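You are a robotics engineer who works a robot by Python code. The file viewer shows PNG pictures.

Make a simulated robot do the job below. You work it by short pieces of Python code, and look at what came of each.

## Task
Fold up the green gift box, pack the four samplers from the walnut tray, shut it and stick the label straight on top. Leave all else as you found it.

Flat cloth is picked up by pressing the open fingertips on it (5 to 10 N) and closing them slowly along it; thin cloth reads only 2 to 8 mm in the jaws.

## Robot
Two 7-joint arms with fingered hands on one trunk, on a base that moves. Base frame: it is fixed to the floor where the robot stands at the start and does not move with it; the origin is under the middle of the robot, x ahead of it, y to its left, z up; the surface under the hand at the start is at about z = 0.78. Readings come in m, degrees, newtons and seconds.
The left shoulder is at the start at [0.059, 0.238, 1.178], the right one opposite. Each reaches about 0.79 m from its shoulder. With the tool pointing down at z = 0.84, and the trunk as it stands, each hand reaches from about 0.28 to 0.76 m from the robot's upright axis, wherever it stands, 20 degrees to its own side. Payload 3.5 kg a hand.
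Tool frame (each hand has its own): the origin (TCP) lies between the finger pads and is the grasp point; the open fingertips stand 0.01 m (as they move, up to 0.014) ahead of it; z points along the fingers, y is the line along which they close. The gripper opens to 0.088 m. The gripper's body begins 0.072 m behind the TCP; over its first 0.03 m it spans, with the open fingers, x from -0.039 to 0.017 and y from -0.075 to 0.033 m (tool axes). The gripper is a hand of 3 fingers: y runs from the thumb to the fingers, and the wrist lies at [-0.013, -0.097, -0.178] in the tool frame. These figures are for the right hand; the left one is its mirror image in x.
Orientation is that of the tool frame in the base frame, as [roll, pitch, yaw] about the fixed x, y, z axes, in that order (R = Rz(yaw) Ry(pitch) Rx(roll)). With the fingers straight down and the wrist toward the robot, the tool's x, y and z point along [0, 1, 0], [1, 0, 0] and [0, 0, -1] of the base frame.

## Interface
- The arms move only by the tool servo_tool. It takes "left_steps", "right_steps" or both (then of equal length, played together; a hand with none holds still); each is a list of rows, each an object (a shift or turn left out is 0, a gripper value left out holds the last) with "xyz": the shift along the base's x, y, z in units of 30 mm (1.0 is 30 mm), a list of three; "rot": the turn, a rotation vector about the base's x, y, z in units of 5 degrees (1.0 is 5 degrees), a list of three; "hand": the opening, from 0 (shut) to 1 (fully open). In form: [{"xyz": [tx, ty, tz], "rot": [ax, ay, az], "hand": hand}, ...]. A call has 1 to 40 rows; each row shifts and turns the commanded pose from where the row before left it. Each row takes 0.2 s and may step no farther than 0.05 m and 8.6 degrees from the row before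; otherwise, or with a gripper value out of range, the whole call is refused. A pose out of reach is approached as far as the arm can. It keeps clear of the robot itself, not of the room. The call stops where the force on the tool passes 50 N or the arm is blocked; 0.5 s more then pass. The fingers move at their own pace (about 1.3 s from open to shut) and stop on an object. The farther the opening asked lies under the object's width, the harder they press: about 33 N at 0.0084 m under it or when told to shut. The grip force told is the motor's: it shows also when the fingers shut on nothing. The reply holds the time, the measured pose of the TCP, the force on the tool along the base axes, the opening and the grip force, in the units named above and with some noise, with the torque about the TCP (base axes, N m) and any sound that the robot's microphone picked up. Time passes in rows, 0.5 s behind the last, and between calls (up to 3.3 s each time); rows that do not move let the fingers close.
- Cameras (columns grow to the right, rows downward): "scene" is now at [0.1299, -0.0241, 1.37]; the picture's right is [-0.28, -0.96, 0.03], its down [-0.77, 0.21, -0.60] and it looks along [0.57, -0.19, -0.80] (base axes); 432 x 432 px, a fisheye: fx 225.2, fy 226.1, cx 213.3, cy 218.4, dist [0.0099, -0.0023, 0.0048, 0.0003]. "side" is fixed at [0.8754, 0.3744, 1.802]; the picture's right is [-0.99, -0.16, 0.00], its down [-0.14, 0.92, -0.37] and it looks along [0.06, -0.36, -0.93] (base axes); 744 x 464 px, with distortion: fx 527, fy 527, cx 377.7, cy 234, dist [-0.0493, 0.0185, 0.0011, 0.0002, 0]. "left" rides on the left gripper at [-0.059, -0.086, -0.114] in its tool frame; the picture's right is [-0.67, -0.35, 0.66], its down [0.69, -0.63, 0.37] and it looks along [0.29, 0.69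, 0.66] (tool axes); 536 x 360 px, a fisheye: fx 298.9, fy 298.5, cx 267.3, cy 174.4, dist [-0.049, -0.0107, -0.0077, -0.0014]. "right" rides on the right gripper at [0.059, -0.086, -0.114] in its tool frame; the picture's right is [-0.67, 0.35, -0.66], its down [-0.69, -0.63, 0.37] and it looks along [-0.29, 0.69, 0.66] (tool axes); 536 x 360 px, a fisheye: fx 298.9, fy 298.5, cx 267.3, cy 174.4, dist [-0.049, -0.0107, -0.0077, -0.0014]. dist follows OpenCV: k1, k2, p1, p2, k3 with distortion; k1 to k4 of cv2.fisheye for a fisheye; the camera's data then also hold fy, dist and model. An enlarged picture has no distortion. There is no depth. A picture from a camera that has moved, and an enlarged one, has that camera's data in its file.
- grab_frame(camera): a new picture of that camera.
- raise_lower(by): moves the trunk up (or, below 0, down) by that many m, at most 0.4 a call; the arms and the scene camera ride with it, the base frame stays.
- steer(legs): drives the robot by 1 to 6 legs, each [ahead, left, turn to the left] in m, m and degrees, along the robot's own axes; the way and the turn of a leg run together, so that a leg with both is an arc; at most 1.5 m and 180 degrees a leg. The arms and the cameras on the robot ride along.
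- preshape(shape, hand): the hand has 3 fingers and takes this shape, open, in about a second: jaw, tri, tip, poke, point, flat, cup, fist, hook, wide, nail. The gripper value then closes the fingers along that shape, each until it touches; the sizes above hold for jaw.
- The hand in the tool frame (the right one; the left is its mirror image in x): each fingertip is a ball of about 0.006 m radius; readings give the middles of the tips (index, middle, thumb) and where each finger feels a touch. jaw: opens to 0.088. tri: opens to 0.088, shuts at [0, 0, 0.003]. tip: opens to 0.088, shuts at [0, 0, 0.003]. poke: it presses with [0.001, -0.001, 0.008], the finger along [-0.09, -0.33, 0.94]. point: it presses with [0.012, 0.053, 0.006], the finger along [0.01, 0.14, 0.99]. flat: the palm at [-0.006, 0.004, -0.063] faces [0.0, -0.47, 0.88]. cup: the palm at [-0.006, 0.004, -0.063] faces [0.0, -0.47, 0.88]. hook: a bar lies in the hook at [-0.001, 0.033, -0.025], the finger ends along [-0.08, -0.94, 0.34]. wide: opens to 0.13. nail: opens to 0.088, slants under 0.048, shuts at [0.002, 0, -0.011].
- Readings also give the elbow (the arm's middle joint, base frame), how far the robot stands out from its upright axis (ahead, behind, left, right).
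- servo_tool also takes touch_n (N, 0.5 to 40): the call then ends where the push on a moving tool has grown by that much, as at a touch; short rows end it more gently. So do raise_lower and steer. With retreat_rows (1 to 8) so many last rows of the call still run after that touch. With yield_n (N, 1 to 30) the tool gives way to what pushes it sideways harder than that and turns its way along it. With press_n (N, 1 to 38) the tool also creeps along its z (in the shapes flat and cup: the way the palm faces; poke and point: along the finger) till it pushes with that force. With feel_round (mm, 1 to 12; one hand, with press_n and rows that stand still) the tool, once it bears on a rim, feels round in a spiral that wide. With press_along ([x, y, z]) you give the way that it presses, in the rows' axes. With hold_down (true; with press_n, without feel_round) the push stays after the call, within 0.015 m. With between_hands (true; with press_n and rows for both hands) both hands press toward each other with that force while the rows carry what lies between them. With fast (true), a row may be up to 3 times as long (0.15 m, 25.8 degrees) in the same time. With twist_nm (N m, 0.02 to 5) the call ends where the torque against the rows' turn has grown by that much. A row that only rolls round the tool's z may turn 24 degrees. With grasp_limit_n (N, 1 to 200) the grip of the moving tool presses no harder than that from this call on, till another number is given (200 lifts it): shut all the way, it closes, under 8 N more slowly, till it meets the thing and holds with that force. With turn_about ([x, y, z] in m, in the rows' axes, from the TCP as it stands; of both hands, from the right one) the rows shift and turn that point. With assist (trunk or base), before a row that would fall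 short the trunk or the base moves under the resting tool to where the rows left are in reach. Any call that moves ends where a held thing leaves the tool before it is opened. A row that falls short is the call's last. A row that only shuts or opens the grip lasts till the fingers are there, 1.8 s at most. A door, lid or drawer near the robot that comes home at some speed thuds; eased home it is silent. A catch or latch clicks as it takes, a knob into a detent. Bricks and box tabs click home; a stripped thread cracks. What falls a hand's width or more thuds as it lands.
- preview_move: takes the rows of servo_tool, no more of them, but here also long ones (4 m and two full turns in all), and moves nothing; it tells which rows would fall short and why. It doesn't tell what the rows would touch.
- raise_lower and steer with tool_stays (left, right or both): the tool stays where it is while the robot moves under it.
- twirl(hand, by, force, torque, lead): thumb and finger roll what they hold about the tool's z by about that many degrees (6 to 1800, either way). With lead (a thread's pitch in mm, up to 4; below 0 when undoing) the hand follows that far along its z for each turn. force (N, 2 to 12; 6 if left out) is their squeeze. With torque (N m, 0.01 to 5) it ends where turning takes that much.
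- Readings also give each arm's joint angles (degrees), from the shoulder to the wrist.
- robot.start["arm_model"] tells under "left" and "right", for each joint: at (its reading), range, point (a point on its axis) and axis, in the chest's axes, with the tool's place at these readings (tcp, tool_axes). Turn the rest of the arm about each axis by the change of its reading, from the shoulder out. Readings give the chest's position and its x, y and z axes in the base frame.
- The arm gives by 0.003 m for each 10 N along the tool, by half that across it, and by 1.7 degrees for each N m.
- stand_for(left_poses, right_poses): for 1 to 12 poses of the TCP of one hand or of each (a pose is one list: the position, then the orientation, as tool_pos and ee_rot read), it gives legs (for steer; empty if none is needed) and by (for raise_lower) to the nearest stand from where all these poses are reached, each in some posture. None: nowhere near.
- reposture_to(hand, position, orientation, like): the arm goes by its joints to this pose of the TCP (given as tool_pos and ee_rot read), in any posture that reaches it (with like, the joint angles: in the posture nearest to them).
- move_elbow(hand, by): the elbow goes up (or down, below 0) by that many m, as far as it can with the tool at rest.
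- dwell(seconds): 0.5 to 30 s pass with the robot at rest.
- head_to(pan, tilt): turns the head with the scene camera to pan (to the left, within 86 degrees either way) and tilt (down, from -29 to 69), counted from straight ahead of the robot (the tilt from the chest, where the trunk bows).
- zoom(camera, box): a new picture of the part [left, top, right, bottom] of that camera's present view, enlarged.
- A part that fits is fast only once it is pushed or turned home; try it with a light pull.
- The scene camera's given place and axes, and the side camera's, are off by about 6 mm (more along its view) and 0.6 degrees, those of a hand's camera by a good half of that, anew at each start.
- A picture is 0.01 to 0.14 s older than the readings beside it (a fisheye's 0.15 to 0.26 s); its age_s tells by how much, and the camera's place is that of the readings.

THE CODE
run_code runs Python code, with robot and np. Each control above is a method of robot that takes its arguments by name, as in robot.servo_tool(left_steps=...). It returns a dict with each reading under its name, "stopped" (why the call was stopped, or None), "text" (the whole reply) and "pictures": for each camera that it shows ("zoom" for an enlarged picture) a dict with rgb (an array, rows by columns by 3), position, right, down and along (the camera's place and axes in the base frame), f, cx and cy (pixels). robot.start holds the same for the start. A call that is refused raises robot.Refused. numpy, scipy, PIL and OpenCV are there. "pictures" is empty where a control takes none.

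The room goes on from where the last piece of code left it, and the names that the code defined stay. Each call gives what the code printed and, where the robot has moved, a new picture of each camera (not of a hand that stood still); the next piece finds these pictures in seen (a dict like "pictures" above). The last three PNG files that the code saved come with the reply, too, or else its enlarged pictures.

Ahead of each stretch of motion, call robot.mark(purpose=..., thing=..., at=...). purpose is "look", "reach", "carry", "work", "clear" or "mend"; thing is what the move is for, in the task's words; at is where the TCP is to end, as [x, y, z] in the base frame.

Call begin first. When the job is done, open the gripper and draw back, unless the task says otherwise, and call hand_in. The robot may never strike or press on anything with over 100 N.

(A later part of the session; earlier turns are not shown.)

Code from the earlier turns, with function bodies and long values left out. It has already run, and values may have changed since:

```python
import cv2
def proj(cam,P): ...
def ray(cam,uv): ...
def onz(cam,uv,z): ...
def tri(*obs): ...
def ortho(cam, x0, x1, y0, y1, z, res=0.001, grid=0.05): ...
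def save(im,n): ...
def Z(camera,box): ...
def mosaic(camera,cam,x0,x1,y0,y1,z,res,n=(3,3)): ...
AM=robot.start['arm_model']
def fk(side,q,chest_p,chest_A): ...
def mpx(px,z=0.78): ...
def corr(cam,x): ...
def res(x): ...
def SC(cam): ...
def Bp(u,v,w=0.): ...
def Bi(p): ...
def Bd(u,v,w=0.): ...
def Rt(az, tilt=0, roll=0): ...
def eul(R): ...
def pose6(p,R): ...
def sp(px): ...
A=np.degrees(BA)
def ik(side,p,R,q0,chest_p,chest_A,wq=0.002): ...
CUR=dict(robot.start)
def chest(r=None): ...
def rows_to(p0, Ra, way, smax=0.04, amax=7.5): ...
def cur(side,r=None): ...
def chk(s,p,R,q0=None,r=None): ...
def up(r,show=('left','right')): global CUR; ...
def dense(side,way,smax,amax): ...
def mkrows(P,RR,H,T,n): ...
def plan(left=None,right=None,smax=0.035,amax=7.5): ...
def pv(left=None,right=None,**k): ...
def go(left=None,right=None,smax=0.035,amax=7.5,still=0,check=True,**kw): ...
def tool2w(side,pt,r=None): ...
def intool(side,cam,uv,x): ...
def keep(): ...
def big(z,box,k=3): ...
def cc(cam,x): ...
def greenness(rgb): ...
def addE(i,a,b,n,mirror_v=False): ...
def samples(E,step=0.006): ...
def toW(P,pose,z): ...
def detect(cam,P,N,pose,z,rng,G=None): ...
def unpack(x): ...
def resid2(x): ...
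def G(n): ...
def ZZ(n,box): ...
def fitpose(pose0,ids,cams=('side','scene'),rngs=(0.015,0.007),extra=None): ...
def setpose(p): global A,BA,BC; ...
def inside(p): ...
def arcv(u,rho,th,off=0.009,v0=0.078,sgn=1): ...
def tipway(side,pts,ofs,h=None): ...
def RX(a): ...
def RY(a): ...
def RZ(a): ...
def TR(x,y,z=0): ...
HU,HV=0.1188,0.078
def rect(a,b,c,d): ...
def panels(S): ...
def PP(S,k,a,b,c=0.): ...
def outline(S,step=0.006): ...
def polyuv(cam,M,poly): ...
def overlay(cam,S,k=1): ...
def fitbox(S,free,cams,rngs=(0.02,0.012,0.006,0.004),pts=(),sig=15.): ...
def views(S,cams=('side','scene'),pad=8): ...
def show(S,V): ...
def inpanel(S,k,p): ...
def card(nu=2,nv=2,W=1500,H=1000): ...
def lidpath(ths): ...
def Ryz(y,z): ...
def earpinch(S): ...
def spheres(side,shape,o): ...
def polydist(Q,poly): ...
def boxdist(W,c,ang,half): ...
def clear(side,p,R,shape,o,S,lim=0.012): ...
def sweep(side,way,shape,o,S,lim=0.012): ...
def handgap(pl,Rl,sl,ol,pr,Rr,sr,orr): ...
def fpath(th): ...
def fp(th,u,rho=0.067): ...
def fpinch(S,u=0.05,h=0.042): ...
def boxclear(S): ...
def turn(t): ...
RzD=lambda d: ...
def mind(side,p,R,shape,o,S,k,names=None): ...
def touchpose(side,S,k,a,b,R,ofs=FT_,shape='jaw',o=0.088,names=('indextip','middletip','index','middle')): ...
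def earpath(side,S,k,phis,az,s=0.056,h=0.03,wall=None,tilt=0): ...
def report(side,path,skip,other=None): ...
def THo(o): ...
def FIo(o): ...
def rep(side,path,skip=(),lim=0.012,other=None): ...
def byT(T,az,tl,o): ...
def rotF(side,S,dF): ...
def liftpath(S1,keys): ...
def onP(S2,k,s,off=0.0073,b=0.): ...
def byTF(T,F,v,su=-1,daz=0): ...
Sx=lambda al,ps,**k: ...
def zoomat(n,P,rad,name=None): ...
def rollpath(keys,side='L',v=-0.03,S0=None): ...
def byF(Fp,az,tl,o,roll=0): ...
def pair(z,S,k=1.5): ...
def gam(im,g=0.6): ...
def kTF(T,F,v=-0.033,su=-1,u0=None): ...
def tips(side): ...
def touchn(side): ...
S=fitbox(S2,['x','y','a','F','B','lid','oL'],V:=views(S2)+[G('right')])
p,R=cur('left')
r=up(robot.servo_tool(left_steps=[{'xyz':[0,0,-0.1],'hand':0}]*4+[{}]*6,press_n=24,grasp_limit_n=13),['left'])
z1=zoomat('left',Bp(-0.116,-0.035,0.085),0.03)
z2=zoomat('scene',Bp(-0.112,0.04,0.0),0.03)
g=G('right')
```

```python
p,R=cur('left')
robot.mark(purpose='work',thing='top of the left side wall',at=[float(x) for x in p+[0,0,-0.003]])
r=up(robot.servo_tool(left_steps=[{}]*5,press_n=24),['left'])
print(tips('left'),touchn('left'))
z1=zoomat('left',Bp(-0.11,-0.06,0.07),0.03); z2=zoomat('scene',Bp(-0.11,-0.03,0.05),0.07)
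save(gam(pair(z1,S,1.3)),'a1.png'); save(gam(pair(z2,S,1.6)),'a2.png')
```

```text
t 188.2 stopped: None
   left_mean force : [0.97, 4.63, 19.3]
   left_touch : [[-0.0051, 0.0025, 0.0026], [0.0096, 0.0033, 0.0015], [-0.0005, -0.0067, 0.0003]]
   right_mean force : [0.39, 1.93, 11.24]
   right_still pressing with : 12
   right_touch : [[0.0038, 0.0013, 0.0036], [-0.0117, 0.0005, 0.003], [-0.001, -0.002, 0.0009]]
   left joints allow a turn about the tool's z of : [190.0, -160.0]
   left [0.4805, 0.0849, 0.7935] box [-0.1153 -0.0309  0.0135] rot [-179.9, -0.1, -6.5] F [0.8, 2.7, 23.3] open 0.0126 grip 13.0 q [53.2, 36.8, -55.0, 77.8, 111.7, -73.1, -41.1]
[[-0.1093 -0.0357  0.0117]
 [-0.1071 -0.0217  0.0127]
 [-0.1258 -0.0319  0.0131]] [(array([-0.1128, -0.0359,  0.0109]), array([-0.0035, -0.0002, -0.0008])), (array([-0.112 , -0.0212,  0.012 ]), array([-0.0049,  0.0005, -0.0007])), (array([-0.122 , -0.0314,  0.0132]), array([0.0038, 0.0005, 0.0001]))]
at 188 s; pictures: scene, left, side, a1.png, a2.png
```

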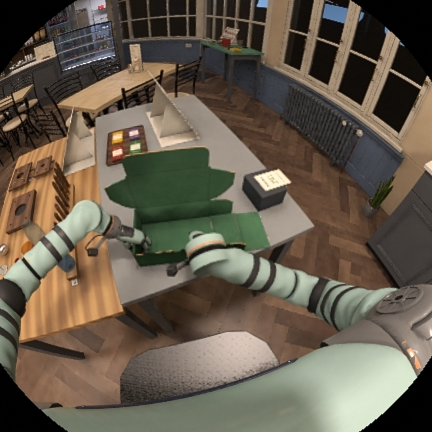

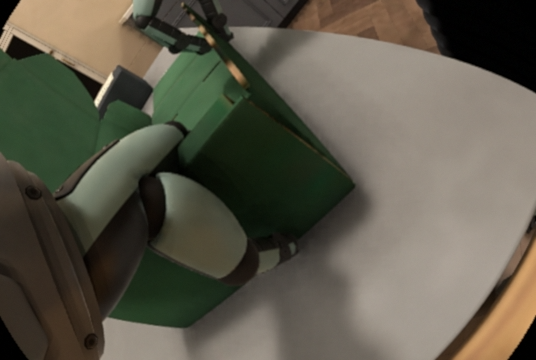

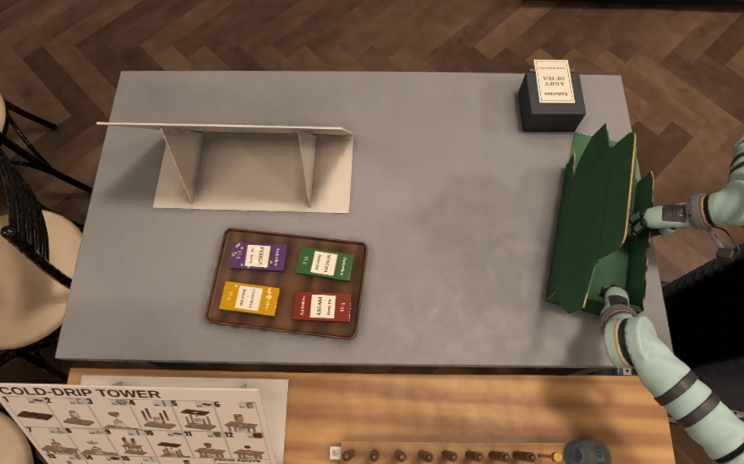

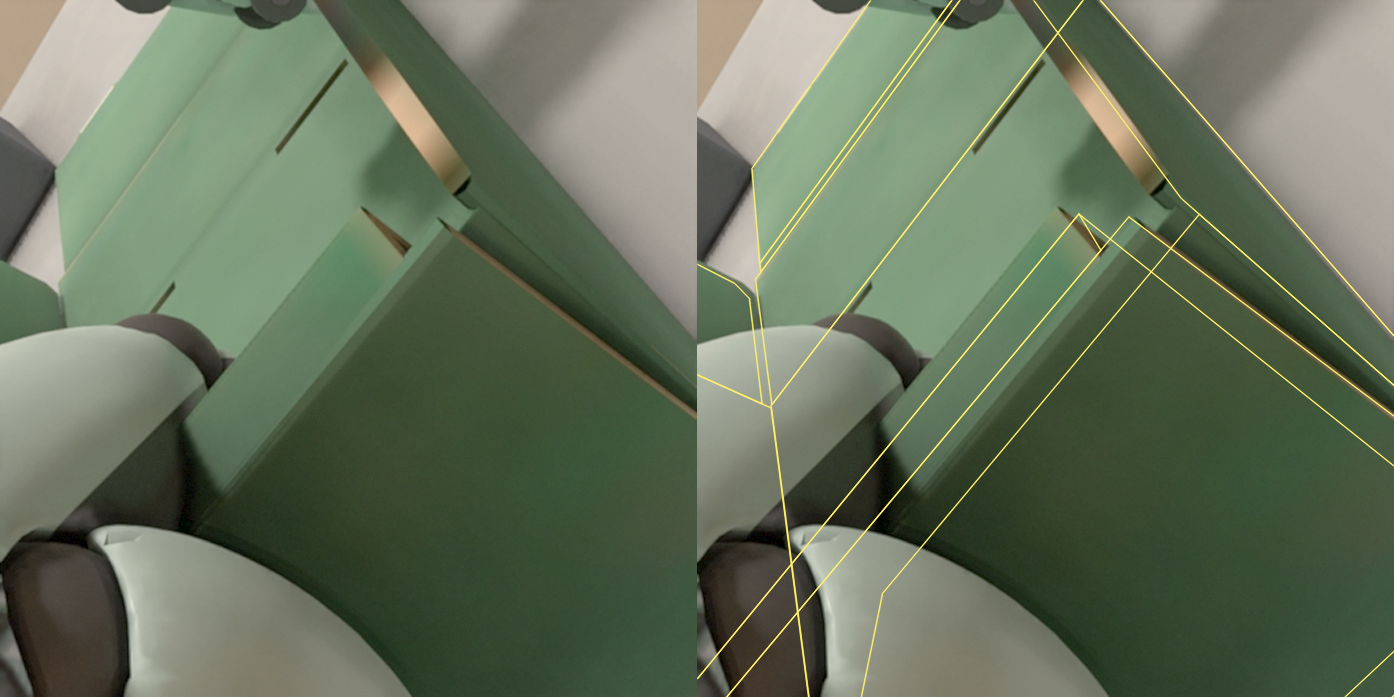

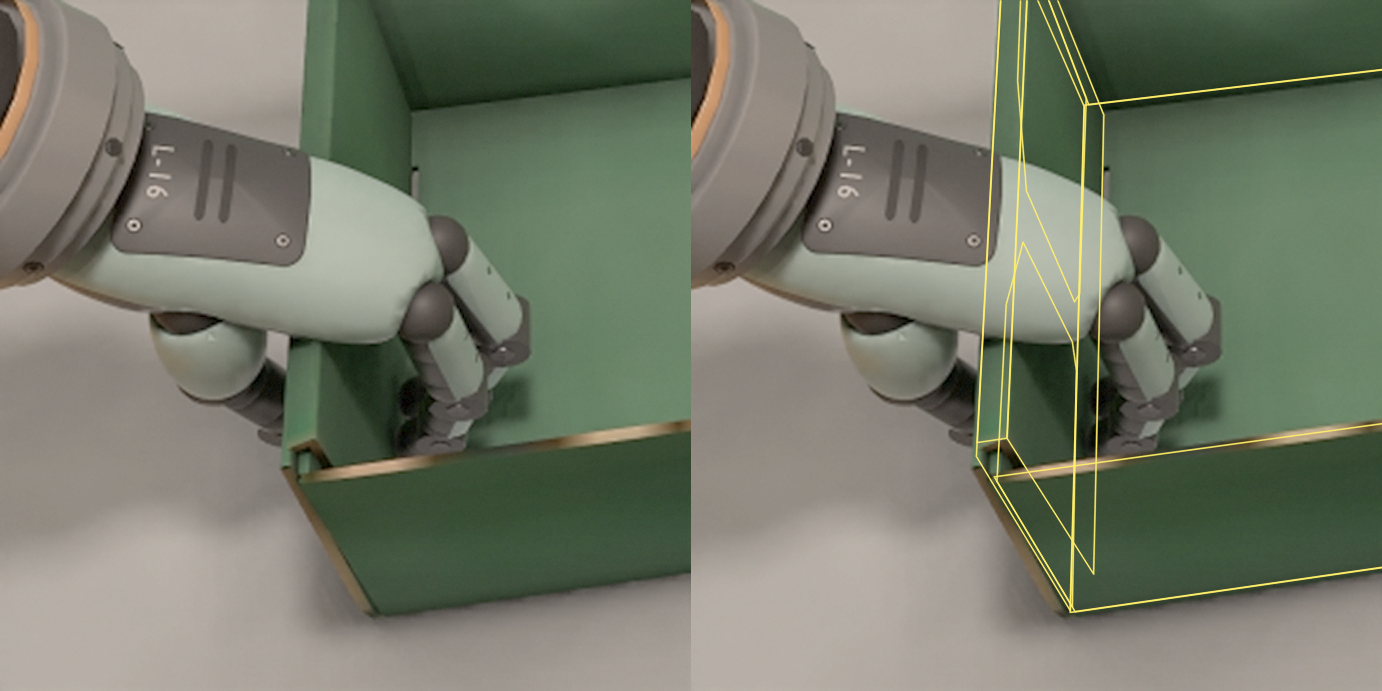

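```python
z1=ZZ('right',[110,0,200,60]); z2=zoomat('scene',Bp(-0.112,0.045,0.0),0.02)
save(gam(np.vstack([cv2.resize(z1['rgb'],None,fx=2,fy=2,interpolation=cv2.INTER_CUBIC),overlay(z1,S,2)]),0.5),'a1.png')
im=z2['rgb']; uv=proj(z2,Bp(-0.112,0.05,0.0))[0].astype(int); c=im[uv[1]-60:uv[1]+60,uv[0]-60:uv[0]+60]
save(gam(cv2.resize(c,None,fx=6,fy=6,interpolation=cv2.INTER_CUBIC),0.6),'a2.png'); print(z2['f']/np.linalg.norm(Bp(-0.112,0.05,0)-z2['position'])/1000*6,'px/mm')
z3=zoomat('scene',Bp(0.112,0.045,0.0),0.02); uv=proj(z3,Bp(0.112,0.05,0.0))[0].astype(int); c=z3['rgb'][uv[1]-60:uv[1]+60,uv[0]-60:uv[0]+60]
save(gam(cv2.resize(c,None,fx=6,fy=6,interpolation=cv2.INTER_CUBIC),0.6),'a3.png')
```

```text
12.84727328900636 px/mm
at 188 s; pictures: a2.png, a3.png
```

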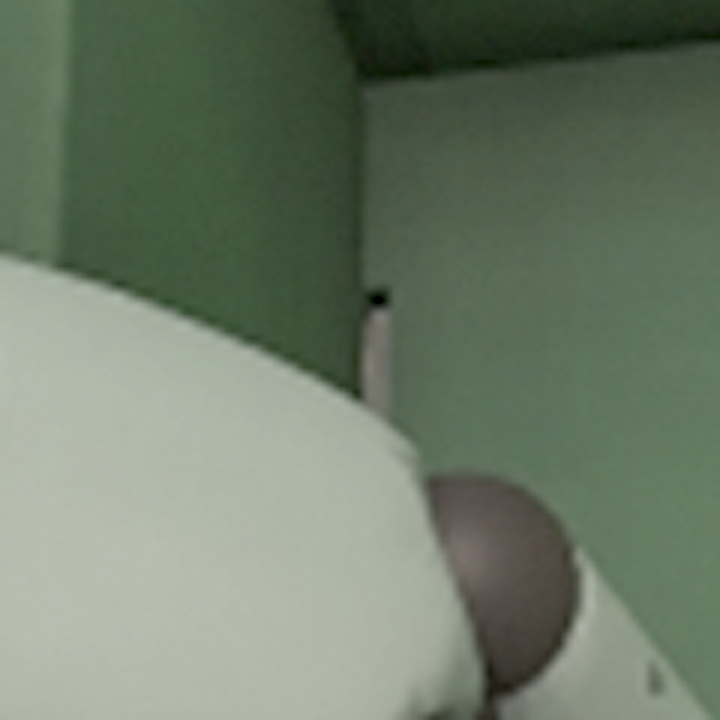

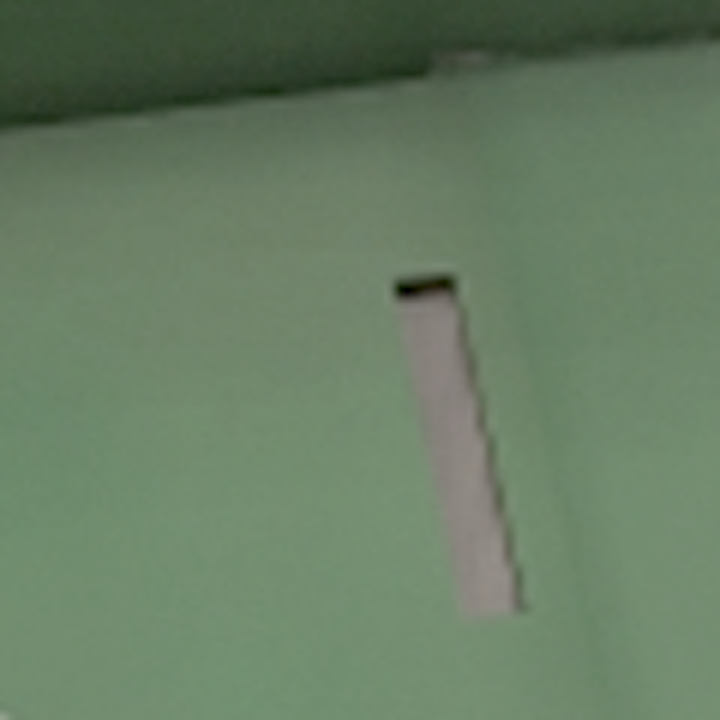

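```python
z1=ZZ('right',[100,0,200,67])
save(gam(np.hstack([z1['rgb'],overlay(z1,S,1)]),0.5),'b1.png')
z2=zoomat('scene',Bp(-0.114,-0.074,0.08),0.02); uv=proj(z2,Bp(-0.114,-0.074,0.08))[0].astype(int); c=z2['rgb'][uv[1]-50:uv[1]+50,uv[0]-50:uv[0]+50]
save(gam(cv2.resize(c,None,fx=7,fy=7,interpolation=cv2.INTER_CUBIC),0.6),'b2.png'); print(z2['f']/np.linalg.norm(Bp(-0.114,-0.074,0.08)-z2['position'])/1000*7,'px/mm', Bi(z2['position']))
z3=zoomat('left',Bp(-0.116,-0.076,0.08),0.012); save(gam(z3['rgb'],0.6),'b3.png'); print(Bi(z3['position']))
```

```text
18.15663847454082 px/mm [ 0.02826427 -0.37919715  0.60217062]
[-0.20150015 -0.09176634  0.12776836]
at 188 s; pictures: b1.png, b2.png, b3.png
```

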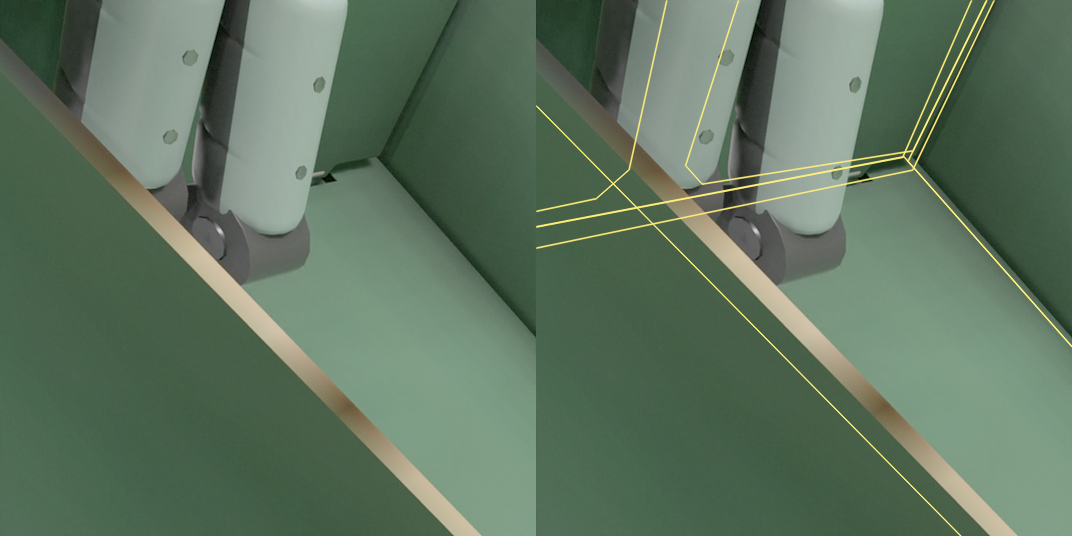

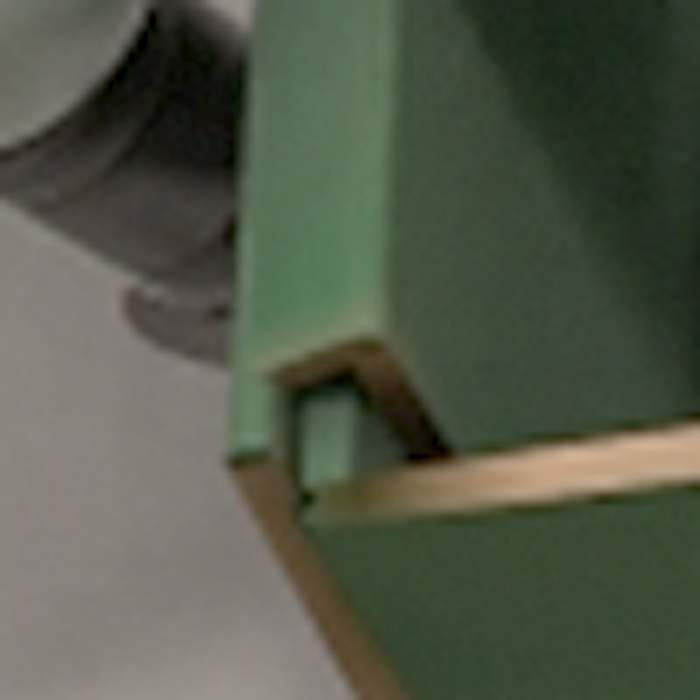

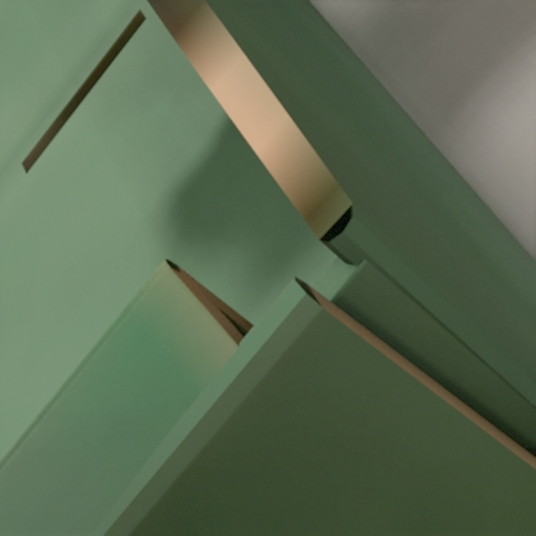

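```python
p,R=cur('left')
robot.mark(purpose='work',thing='top of the left side wall',at=[float(x) for x in p+[0,0,-0.003]])
r=up(robot.servo_tool(left_steps=[{'hand':0}]+[{}]*6,press_n=34,grasp_limit_n=8),['left'])
print(tips('left'),touchn('left'),CUR['right_force'])
def look3():
    z1=ZZ('right',[100,0,200,67]); z2=zoomat('scene',Bp(-0.114,-0.074,0.08),0.02); uv=proj(z2,Bp(-0.114,-0.074,0.08))[0].astype(int); c=z2['rgb'][uv[1]-50:uv[1]+50,uv[0]-50:uv[0]+50]
    save(gam(np.hstack([z1['rgb'][:536,:536],cv2.resize(c,(z1['rgb'].shape[0],)*2,interpolation=cv2.INTER_CUBIC)]),0.55),'b1.png')
look3()
```

```text
t 190.2 stopped: None
   left_mean force : [0.24, 2.53, 30.48]
   left_touch : [[-0.0073, 0.0053, 0.0064], [0.0056, 0.007, 0.008], [0.0002, -0.0074, 0.0018]]
   right_mean force : [0.76, 2.53, 10.87]
   right_still pressing with : 12
   right_touch : [[0.0049, 0.0025, 0.003], [-0.0108, 0.0021, 0.0039], [-0.0001, -0.0014, 0.0008]]
   left joints allow a turn about the tool's z of : [190.0, -160.0]
   heard : click, click
   left [0.4806, 0.0843, 0.7905] box [-0.1147 -0.0307  0.0105] rot [179.9, -0.3, -6.5] F [0.1, 1.9, 34.4] open 0.0126 grip 8.2 q [53.0, 36.3, -54.9, 77.0, 111.6, -72.9, -41.8]
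[[-0.1088 -0.0364  0.0096]
 [-0.1053 -0.0217  0.0093]
 [-0.1265 -0.0307  0.0086]] [(array([-0.1094, -0.0379,  0.0041]), array([-0.0006, -0.0016, -0.0055])), (array([-0.1077, -0.025 ,  0.0025]), array([-0.0024, -0.0034, -0.0067])), (array([-0.1221, -0.0305,  0.0087]), array([0.0044, 0.0002, 0.0001]))] [1.2, 3.8, 10.3]
at 190 s; pictures: scene, side, b1.png
```

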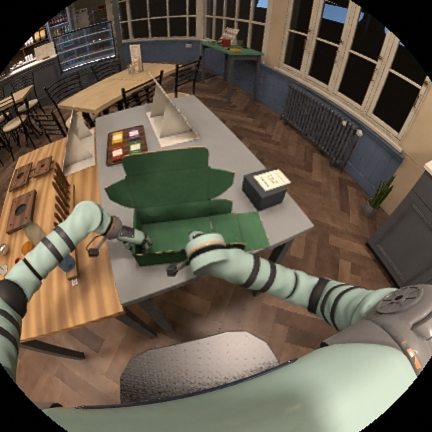

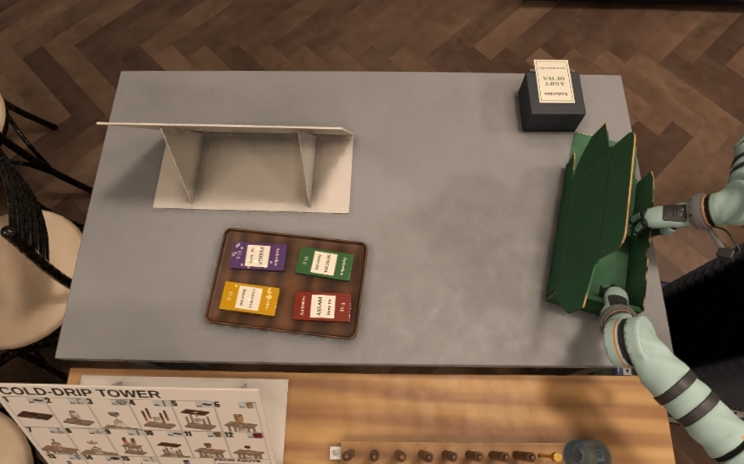

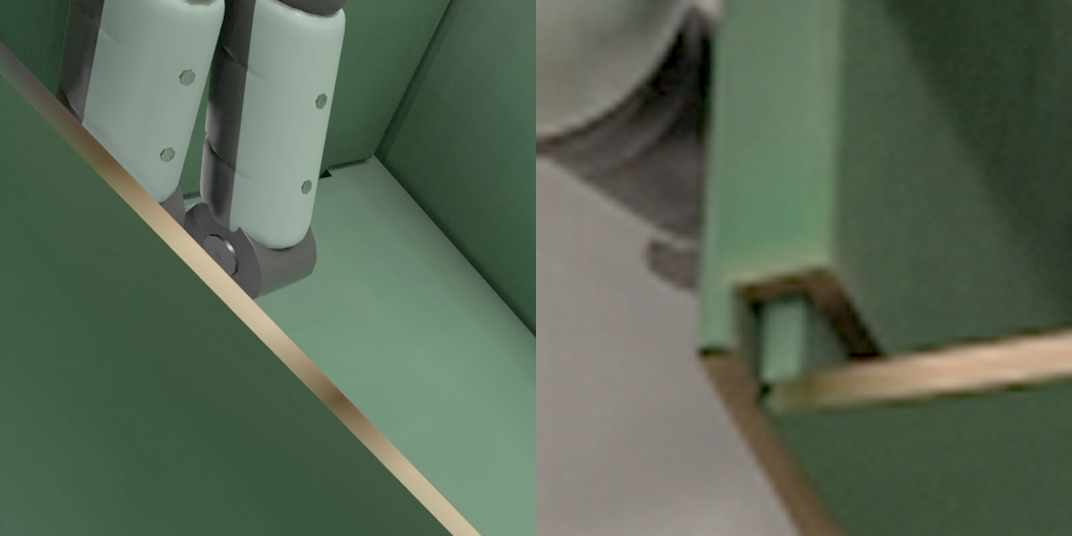

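```python
S={**S,'oL':90,'iL':180,'kL':0,'eFL':90,'eBL':90,'F':88}
S=fitbox(S,['x','y','a','F','B','lid'],V:=views(S)); setpose([S['x'],S['y'],np.radians(S['a'])])
def moved(S,c,da,sh):
    Q=RzD(da); n=c[:2]+Q[:2,:2]@(np.array([S['x'],S['y']])-c[:2])+np.array(sh[:2]); return {**S,'x':n[0],'y':n[1],'a':S['a']+da}
pl,Rl=cur('left'); pr,Rr=cur('right')
Sn=moved(S,pl,-5,[-0.003,0.035]); print(boxclear(S),boxclear(Sn))
for s_ in(S,Sn): print([round(inside(PP(s_,k,a,b)),3) for k,a,b in[('iR',0.077,-0.0706),('iR',0.06,-0.071),('iR',0.077,0),('base',HU,-HV),('base',-HU,-HV)]])
z=zoomat('scene',PP(S,'iR',0.077,0.0706),0.05); save(gam(pair(z,S,1.5)),'a1.png')
```

```text
{'x': 0.4981, 'y': -0.0329, 'a': -96.6, 'F': 87.8, 'B': 87.6, 'lid': 9.5} sd [0.  0.  0.  0.2 0.2 0.3] n 483 med 0.49
({'disp': 0.007, 'glass': 0.211, 'posts': 0.228}, np.float64(0.396)) ({'disp': 0.055, 'glass': 0.189, 'posts': 0.205}, np.float64(0.36))
[-0.0, 0.003, 0.068, 0.032, 0.09]
[-0.031, -0.026, 0.036, 0.015, 0.093]
at 190 s; pictures: a1.png
```

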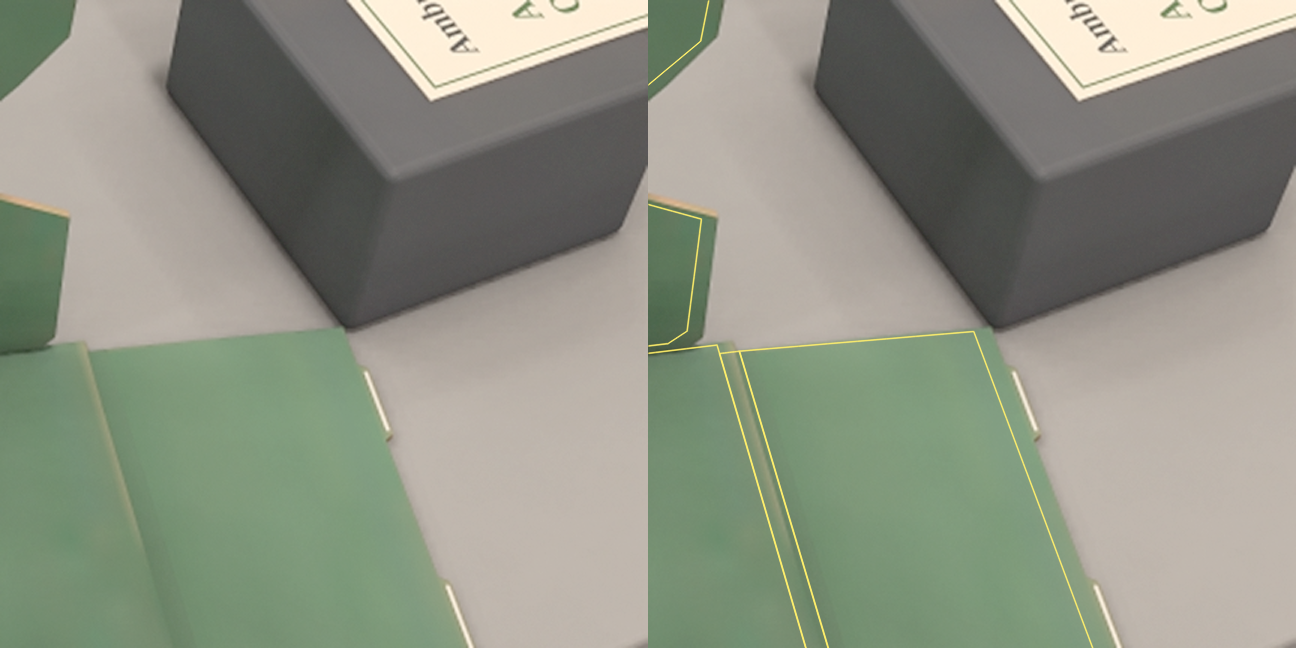

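```python
Q=RzD(-5); sh=np.array([-0.003,0.035,0])
def mv(p,R,dz): return (pl+Q@(p-pl)+sh+[0,0,dz],Q@R,None,4)
wl=[(pl+[0,0,0.0095],Rl,0,2),mv(pl,Rl,0.0095)]; wr=[(pr+[0,0,0.003],Rr,0,2),mv(pr,Rr,0.003)]
robot.mark(purpose='carry',thing='green gift box',at=[float(x) for x in wl[-1][0]])
r=go(left=wl,right=wr,grasp_limit_n=25)
robot.mark(purpose='work',thing='green gift box',at=[float(x) for x in cur('left')[0]])
r=up(robot.servo_tool(left_steps=[{}]*5,press_n=26,hold_down=True),['left'])
S=fitbox(Sn,['x','y','a','F','B','lid'],V:=views(Sn)); show(S,V); setpose([S['x'],S['y'],np.radians(S['a'])]); print(tips('left'),tips('right'))
```

```text
t 191.9 stopped: None
   left_touch : [[-0.0046, 0.0041, 0.0024], [0.0097, 0.0028, 0.0009], [-0.0006, -0.0063, 0.0006]]
   right_touch : [[0.0052, 0.0008, 0.0032], [-0.006, 0.0016, 0.0038], [-0.0012, -0.002, 0.0014]]
   left joints allow a turn about the tool's z of : [190.0, -170.0]
   right joints allow a turn about the tool's z of : [20.0, -330.0]
   left [0.478, 0.1182, 0.7915] box [-0.1479 -0.0372  0.0115] rot [-179.4, 0.0, -11.4] F [1.3, -5.2, 12.1] open 0.009 grip 24.6 q [52.0, 39.7, -53.7, 77.1, 116.7, -78.2, -47.6]
   right [0.4002, -0.0396, 0.8228] box [ 0.0178 -0.0964  0.0428] rot [178.8, -0.2, 78.6] F [0.1, -1.9, 4.1] open 0.0 grip 24.8 q [25.6, 11.0, -47.3, 114.4, 31.5, -127.4, 107.5]
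t 193.2 stopped: None
   left_mean force : [0.4, -3.2, 24.5]
   left_still pressing with : 26
   left_touch : [[-0.0053, 0.0047, 0.0041], [0.0095, 0.0031, 0.0009], [0.0004, -0.0059, 0.0026]]
   right_mean force : [1.79, -0.91, 4.11]
   right_touch : [[0.004, 0.0013, 0.0032], [-0.0074, 0.0018, 0.0041], [0.0003, -0.001, 0.0014]]
   left joints allow a turn about the tool's z of : [190.0, -170.0]
   left [0.478, 0.1178, 0.7911] box [-0.1475 -0.0372  0.0111] rot [-179.4, 0.0, -11.2] F [1.7, -2.9, 26.1] open 0.0091 grip 24.4 q [52.0, 39.3, -53.6, 76.4, 116.8, -78.2, -48.0]
{'x': 0.486, 'y': -0.0017, 'a': -101.5, 'F': 88.0, 'B': 87.5, 'lid': 9.6} sd [0.  0.  0.  0.1 0.2 0.3] n 481 med 0.48
[[-0.1097 -0.0353  0.0098]
 [-0.1087 -0.0228  0.0095]
 [-0.1255 -0.0312  0.0091]] [[ 0.0496 -0.0736  0.0401]
 [ 0.0612 -0.073   0.0391]
 [ 0.0546 -0.0825  0.0419]]
at 193 s; pictures: scene, right, left, side, v0.png, v1.png
```

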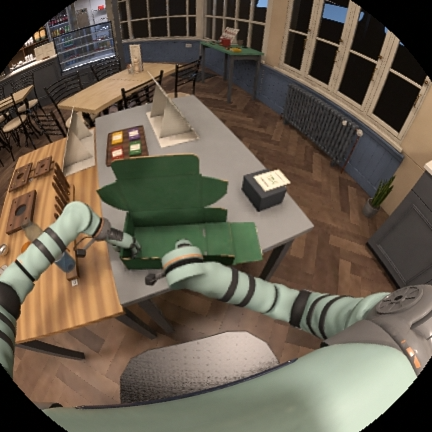

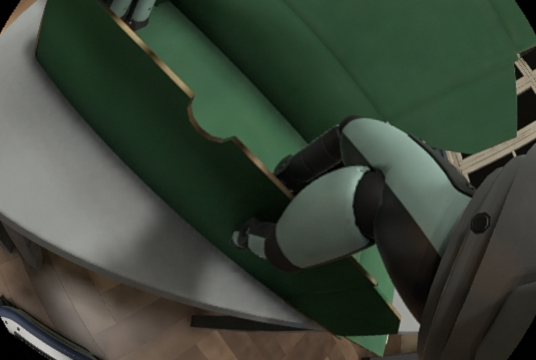

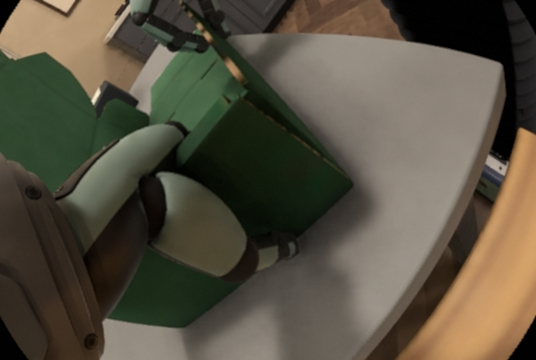

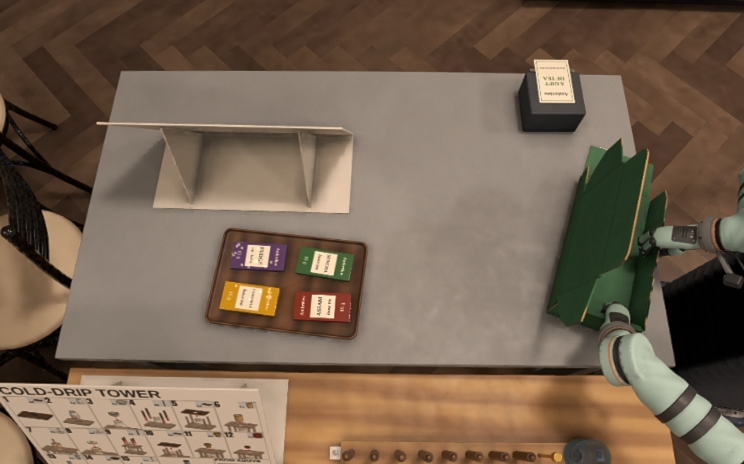

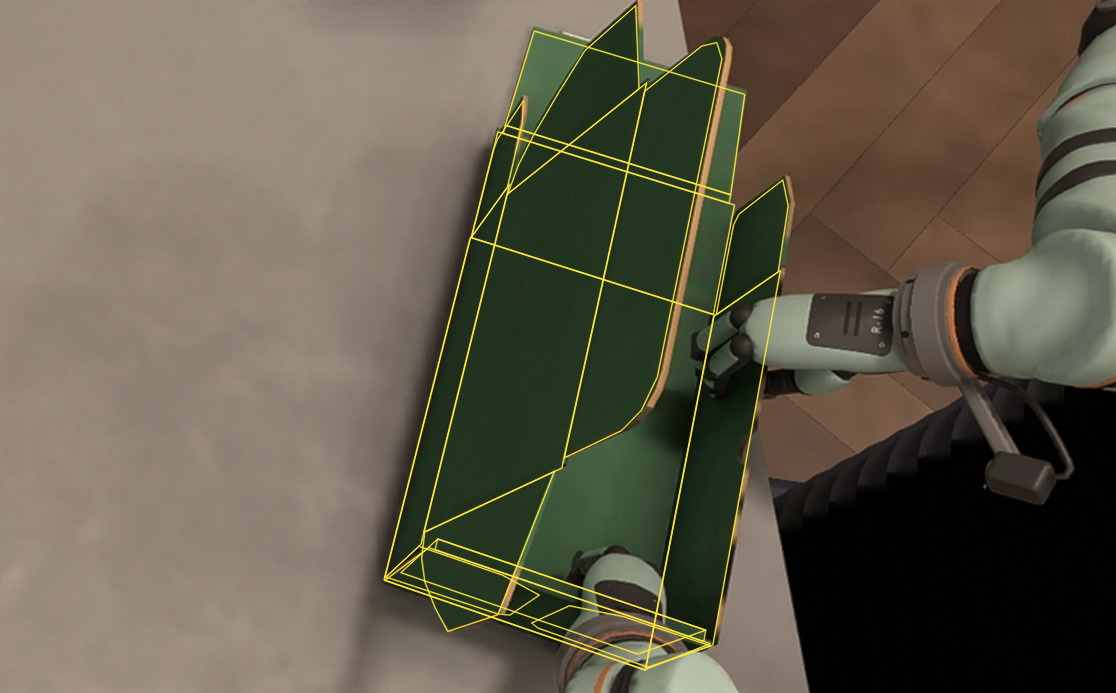

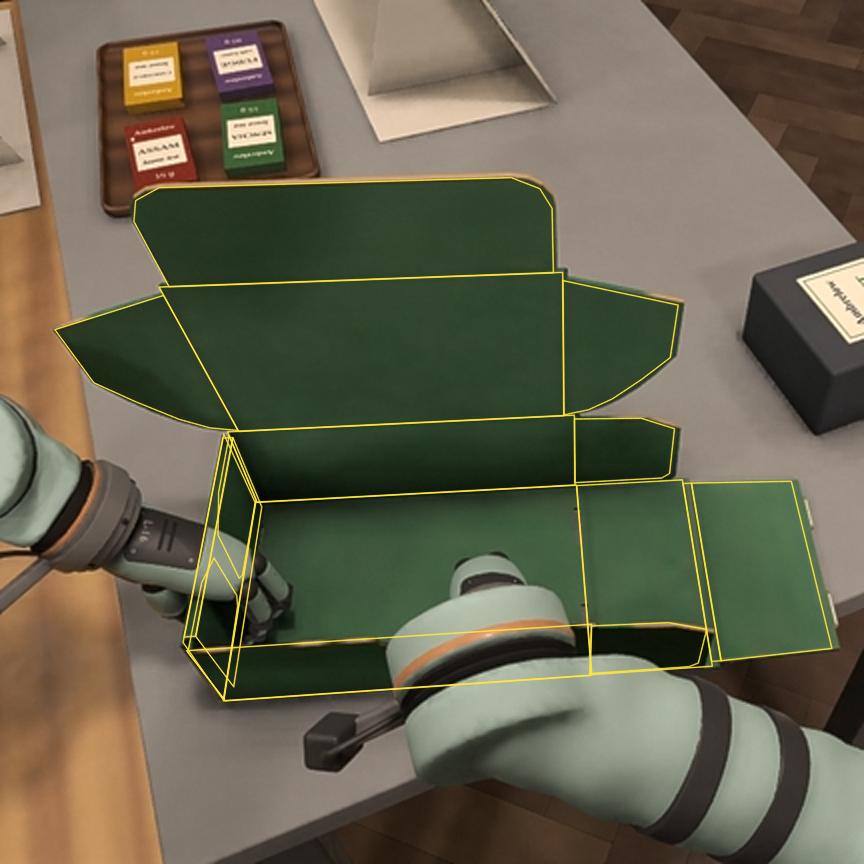

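```python
def earp(side,S,k,keys,o=0.04,h=0.04):
    su=-1 if k[2]=='L' else 1; sv=1 if k[1]=='B' else -1; out=[]
    for ph,rel,tl,s in keys:
        S2={**S,k:ph}; R=Rt(S['a']+(0 if su<0 else 180)-su*rel,tl)
        out.append((touchpose(side,S2,k,su*s,sv*h,R,FIo(o),'jaw',o),R,o,S2))
    return out
S['y']-=0.0015; setpose([S['x'],S['y'],np.radians(S['a'])])
S={**S,'F':86,'eFR':0,'eBR':0}
eF=earp('right',S,'eFR',[(0,62,22,0.054),(22,54,22,0.054),(45,40,22,0.054),(68,24,20,0.054),(90,10,18,0.054),(110,0,14,0.054),(128,-6,10,0.054),(143,-8,8,0.053),(158,-8,6,0.052)])
rep('right',eF,skip=[(a,'eFR') for a in('index','indextip','middle','middletip')],lim=0.02)
S3={**S,'eFR':80}
eB=earp('right',S3,'eBR',[(0,-22,35,0.056),(20,-20,34,0.056),(45,-12,30,0.055),(68,0,26,0.054),(90,12,22,0.054),(110,25,20,0.054),(128,38,18,0.054),(143,48,18,0.053),(158,55,18,0.052)],o=0.03)
rep('right',eB,skip=[(a,'eBR') for a in('index','indextip','middle','middletip')],lim=0.02)
```

```text
T [ 0.194 -0.14   0.021] F [ 0.172 -0.097  0.04 ] o 0.04 ik 0.0 [ 19.  61. -68. 136.  -8. -72. 102.] {} 0.244
T [ 0.201 -0.113  0.023] F [ 0.173 -0.073  0.041] o 0.04 ik 0.0 [ 25.  67. -69. 133.  -9. -56.  99.] {} 0.242
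T [ 0.202 -0.083  0.024] F [ 0.165 -0.051  0.043] o 0.04 ik 0.0 [ 34.  72. -73. 126. -12. -32.  92.] {'thumbtip/oR': 16, 'thumbtip/sR': 17, 'thumbtip/iR': 17} 0.232
T [ 0.195 -0.056  0.027] F [ 0.15  -0.036  0.044] o 0.04 ik 0.0 [ 51.  72. -84. 116. -15.  -9.  84.] {'thumbtip/oR': 18, 'thumbtip/sR': 19} 0.218
T [ 0.181 -0.036  0.03 ] F [ 0.132 -0.027  0.044] o 0.04 ik 0.0 [ 63.  68. -93. 106. -21.   9.  81.] {} 0.199
T [ 0.165 -0.025  0.033] F [ 0.114 -0.025  0.045] o 0.04 ik 0.0 [  74.   63. -101.  100.  -27.   19.   82.] {} 0.181
T [ 0.149 -0.022  0.037] F [ 0.098 -0.028  0.044] o 0.04 ik 0.0 [  81.   58. -107.   97.  -30.   22.   85.] {} 0.162
T [ 0.137 -0.028  0.038] F [ 0.086 -0.035  0.044] o 0.04 ik 0.0 [  85.   55. -111.   98.  -30.   21.   88.] {} 0.148
T [ 0.127 -0.039  0.039] F [ 0.075 -0.046  0.043] o 0.04 ik 0.0 [  89.   52. -115.  100.  -30.   17.   92.] {} 0.137
T [0.206 0.107 0.017] F [0.174 0.094 0.04 ] o 0.03 ik 0.016 [  61.   27.  -26.   11.  152. -120.  -79.] {'thumbtip/table': 11, 'palm/disp': 6, 'wrist/disp': -6, 'cam/disp': 3, 'wrist/label': -8, 'cam/label': 18} 0.269
T [0.208 0.084 0.019] F [0.174 0.072 0.041] o 0.03 ik 0.003 [  60.   27.  -27.   11.  155. -122.  -78.] {'thumbtip/oR': 12, 'thumbtip/sR': 12, 'thumbtip/iR': 12, 'thumbtip/table': 12, 'palm/disp': 13, 'wrist/disp': -3, 'wrist/label': -4} 0.262
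T [0.201 0.057 0.022] F [0.165 0.049 0.042] o 0.03 ik 0.022 [  62.   24.  -25.    3.  153. -121.  -79.] {'thumbtip/oR': 13, 'thumbtip/sR': 13, 'thumbtip/iR': 14, 'thumbtip/table': 16, 'wrist/disp': 15} 0.245
T [0.187 0.034 0.025] F [0.149 0.034 0.043] o 0.03 ik 0.049 [  61.   23.  -22.    3.  148. -113.  -77.] {'thumbtip/oR': 16, 'thumbtip/sR': 20, 'thumbtip/table': 19} 0.224
T [0.169 0.018 0.028] F [0.13  0.026 0.043] o 0.03 ik 0.073 [  62.   21.  -19.    3.  140. -104.  -75.] {'thumbtip/oR': 19} 0.202
T [0.149 0.007 0.03 ] F [0.112 0.024 0.043] o 0.03 ik 0.094 [ 62.  18. -17.   3. 133. -94. -72.] {'thumbtip/eFR': 16} 0.183
T [0.129 0.003 0.031] F [0.097 0.028 0.043] o 0.03 ik 0.112 [ 63.  16. -16.   3. 124. -82. -65.] {'thumb/eFR': 1, 'thumbtip/eFR': 1} 0.168
T [0.112 0.005 0.031] F [0.085 0.035 0.043] o 0.03 ik 0.124 [ 65.  13. -15.   3. 115. -71. -58.] {'thumb/eFR': -10, 'thumbtip/eFR': 2} 0.16
T [0.099 0.011 0.03 ] F [0.076 0.044 0.042] o 0.03 ik 0.131 [ 69.  10. -18.   3. 101. -61. -44.] {'thumb/eFR': -2, 'thumbtip/eFR': 17, 'middle/B': 16, 'middle/lid': 17} 0.155
at 193 s; pictures: none, as the robot has not moved
```

```python
print(AM['right']['range'])
eF=earp('right',S,'eFR',[(0,52,14,0.055),(22,46,14,0.055),(45,36,14,0.055),(68,24,13,0.055),(90,12,12,0.055),(110,3,10,0.055),(128,-3,8,0.055),(143,-5,6,0.054),(158,-5,5,0.053)],o=0.04,h=0.048)
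pr,Rr=cur('right')
wayF=[(pr+[0,0,0.001],Rr,0.3,2),(pr+Bd(0.01,-0.004,0.056),Rt(A+95,3),0.45),(eF[0][0]+Bd(-0.02,-0.025,0.045),eF[0][1],None),(eF[0][0]+Bd(0,-0.012,0.003),eF[0][1],None)]
sweep('right',wayF,'jaw',0.04,S)
pv(right=wayF+[(p,R,None) for p,R,o,_ in eF[1:]])
eB=earp('right',S3,'eBR',[(0,-8,12,0.062),(20,-6,12,0.061),(45,-2,12,0.058),(68,4,12,0.056),(90,10,12,0.055),(110,16,12,0.055),(128,22,12,0.055),(143,26,12,0.054),(158,28,12,0.053)],o=0.03,h=0.048)
q0=CUR['right_joint angles']; CUR['right_joint angles']=[50,40,-55,90,114,-80,-40]
rep('right',eF,skip=[(a,'eFR') for a in('index','indextip','middle','middletip')],lim=0.02)
rep('right',eB,skip=[(a,'eBR') for a in('index','indextip','middle','middletip')],lim=0.02)
CUR['right_joint angles']=q0
```

```text
[[-66.0, 170.0], [-23.0, 147.0], [-147.0, 147.0], [2.0, 144.0], [-164.0, 164.0], [-164.0, 164.0], [-172.0, 172.0]]
right {'indextip/F': (10, np.float64(2.4)), 'middletip/F': (9, np.float64(2.5)), 'middletip/eFR': (12, np.float64(2.5)), 'middle/eFR': (12, np.float64(4.0))}
right hand would fall short: row 8 (row 8: joint 4 at its end (1 is at the shoulder); short by 0.014 m and 4.0 degrees; another posture of the arm reaches the last pose; with assist the robot looks for a place from which the rows are in reach)
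right fingertips at the last pose, as now bent (base frame): [[0.418, -0.085, 0.825], [0.429, -0.085, 0.824], [0.421, -0.094, 0.827]]
T [ 0.204 -0.139  0.036] F [ 0.173 -0.099  0.047] o 0.04 ik 0.0 [-17.   8.  -9. 136.  42. -76.   3.] {} 0.244
T [ 0.209 -0.111  0.038] F [ 0.174 -0.075  0.049] o 0.04 ik 0.0 [-10.  13.  -6. 132.  52. -78.   2.] {} 0.241
T [ 0.207 -0.082  0.039] F [ 0.166 -0.052  0.051] o 0.04 ik 0.0 [ -2.  20.  -5. 125.  65. -79.  -4.] {} 0.231
T [ 0.198 -0.057  0.041] F [ 0.151 -0.036  0.052] o 0.04 ik 0.0 [  7.  24.  -6. 117.  78. -83. -11.] {} 0.216
T [ 0.182 -0.037  0.043] F [ 0.132 -0.026  0.053] o 0.04 ik 0.0 [ 15.  26.  -9. 108.  89. -88. -18.] {} 0.198
T [ 0.164 -0.027  0.045] F [ 0.113 -0.025  0.053] o 0.04 ik 0.0 [ 21.  27. -13. 103.  94. -93. -21.] {} 0.179
T [ 0.147 -0.026  0.046] F [ 0.096 -0.029  0.052] o 0.04 ik 0.0 [ 26.  26. -16. 100.  97. -97. -22.] {} 0.161
T [ 0.135 -0.032  0.048] F [ 0.084 -0.037  0.052] o 0.04 ik 0.0 [ 27.  25. -19. 100.  96. -98. -19.] {} 0.148
T [ 0.126 -0.044  0.048] F [ 0.074 -0.048  0.051] o 0.04 ik 0.0 [ 27.  25. -20. 102.  94. -98. -17.] {'index/F': 20, 'indextip/F': 20} 0.137
T [0.221 0.101 0.041] F [0.18  0.095 0.048] o 0.03 ik 0.0 [ 50.  43. -38.  57. 133. -86. -59.] {} 0.265
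T [0.221 0.079 0.041] F [0.18  0.074 0.049] o 0.03 ik 0.0 [ 45.  46. -38.  68. 130. -80. -55.] {'palm/dR': 19} 0.259
T [0.211 0.052 0.042] F [0.17  0.051 0.05 ] o 0.03 ik 0.0 [ 40.  49. -37.  80. 124. -72. -49.] {'palm/dR': 15, 'middle/dR': 15} 0.242
T [0.194 0.031 0.043] F [0.153 0.034 0.051] o 0.03 ik 0.0 [ 37.  51. -38.  89. 114. -62. -40.] {} 0.222
T [0.172 0.018 0.044] F [0.132 0.025 0.051] o 0.03 ik 0.0 [ 35.  50. -39.  96. 102. -55. -28.] {} 0.199
T [0.153 0.012 0.044] F [0.114 0.023 0.051] o 0.03 ik 0.0 [ 34.  49. -40.  99.  90. -52. -15.] {} 0.182
T [0.136 0.011 0.044] F [0.097 0.026 0.051] o 0.03 ik 0.0 [ 33.  45. -39. 102.  78. -52.  -3.] {'thumb/eFR': 15, 'thumbtip/eFR': 13} 0.167
T [0.122 0.015 0.043] F [0.085 0.033 0.051] o 0.03 ik 0.0 [ 33.  42. -38. 101.  71. -54.   5.] {'thumb/eFR': 11, 'thumbtip/eFR': 12} 0.158
T [0.112 0.024 0.043] F [0.075 0.043 0.05 ] o 0.03 ik 0.0 [ 35.  40. -38. 100.  68. -54.   8.] {'thumb/eFR': 17, 'middle/B': 16, 'middletip/B': 20, 'middle/lid': 15} 0.153
at 193 s; pictures: scene, side
```

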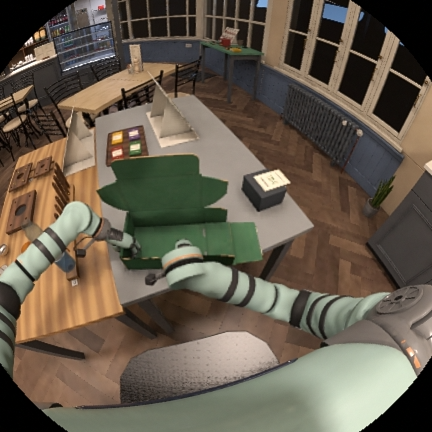

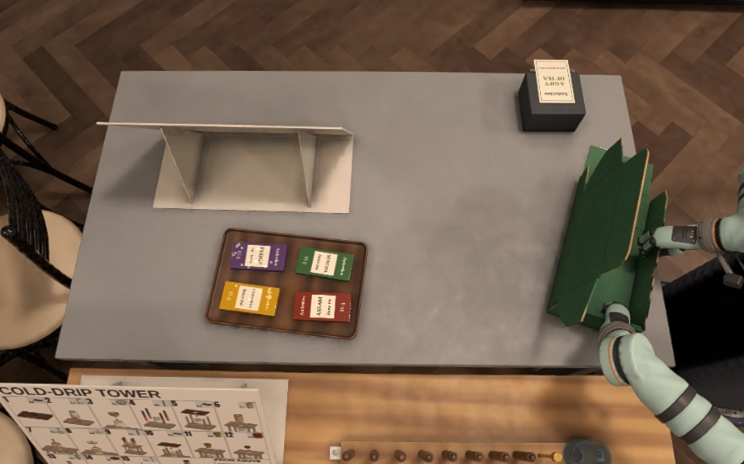

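```python
def earT(side,S,k,keys,o=0.04,h=0.045):
    su=-1 if k[2]=='L' else 1; sv=1 if k[1]=='B' else -1; out=[]
    for ph,rel,tl,s in keys:
        S2={**S,k:ph}; R=Rt(S['a']+(0 if su<0 else 180)-su*rel,tl)
        out.append((touchpose(side,S2,k,su*s,sv*h,R,THo(o),'jaw',o,('thumb','thumbtip')),R,o,S2))
    return out
eF=earT('right',S,'eFR',[(0,72,4,0.055),(22,60,4,0.055),(45,45,4,0.055),(68,30,4,0.055),(90,16,4,0.055),(110,5,4,0.055),(128,-4,4,0.055),(143,-10,4,0.054),(158,-14,4,0.053)],o=0.036)
rep('right',eF,skip=[(a,'eFR') for a in('thumbtip',)],lim=0.012)
wayF=[(pr+[0,0,0.002],Rr,0.25,2),(pr+Bd(0.06,0.003,0.005),Rt(A+98,3),0.41),(eF[0][0]+Bd(0,-0.004,0),eF[0][1],None)]
sweep('right',wayF,'jaw',0.03,S)
pv(right=wayF+[(p,R,None) for p,R,o,_ in eF[1:]])
```

```text
T [ 0.173 -0.09   0.045] F [ 0.158 -0.044  0.047] o 0.036 ik 0.0 [ 20.  42. -43. 130.  37. -97.  85.] {'thumb/eFR': 6} 0.221
T [ 0.172 -0.069  0.047] F [ 0.148 -0.027  0.049] o 0.036 ik 0.0 [ 25.  48. -43. 126.  42. -82.  71.] {'thumb/eFR': 7} 0.21
T [ 0.163 -0.048  0.048] F [ 0.129 -0.014  0.05 ] o 0.036 ik 0.0 [ 31.  51. -45. 120.  51. -68.  51.] {'thumb/eFR': 7} 0.19
T [ 0.146 -0.033  0.049] F [ 0.105 -0.009  0.051] o 0.036 ik 0.0 [ 37.  51. -48. 113.  64. -59.  29.] {'thumb/eFR': 8} 0.166
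T [ 0.126 -0.026  0.05 ] F [ 0.08  -0.013  0.052] o 0.036 ik 0.0 [ 42.  49. -50. 107.  79. -57.   7.] {'thumb/eFR': 8} 0.142
T [ 0.107 -0.027  0.049] F [ 0.059 -0.022  0.052] o 0.036 ik 0.0 [ 45.  46. -52. 102.  89. -60.  -7.] {'thumb/eFR': 8} 0.122
T [ 0.09  -0.033  0.049] F [ 0.043 -0.036  0.051] o 0.036 ik 0.0 [ 47.  43. -53.  98.  96. -64. -16.] {'thumb/eFR': 7} 0.106
T [ 0.08  -0.042  0.048] F [ 0.032 -0.05   0.051] o 0.036 ik 0.0 [ 49.  41. -54.  97. 100. -66. -21.] {'thumb/eFR': 7} 0.095
T [ 0.072 -0.054  0.048] F [ 0.025 -0.065  0.05 ] o 0.036 ik 0.0 [ 49.  39. -54.  97. 101. -68. -23.] {'index/F': 1, 'indextip/F': 2, 'thumb/eFR': 6} 0.09
right {'thumbtip/F': (6, np.float64(2.1)), 'thumbtip/eFR': (1, np.float64(3.0)), 'thumb/eFR': (8, np.float64(3.0))}
every row is in reach
right fingertips at the last pose, as now bent (base frame): [[0.414, -0.032, 0.825], [0.425, -0.031, 0.824], [0.419, -0.041, 0.826]]
at 193 s; pictures: scene, side
```

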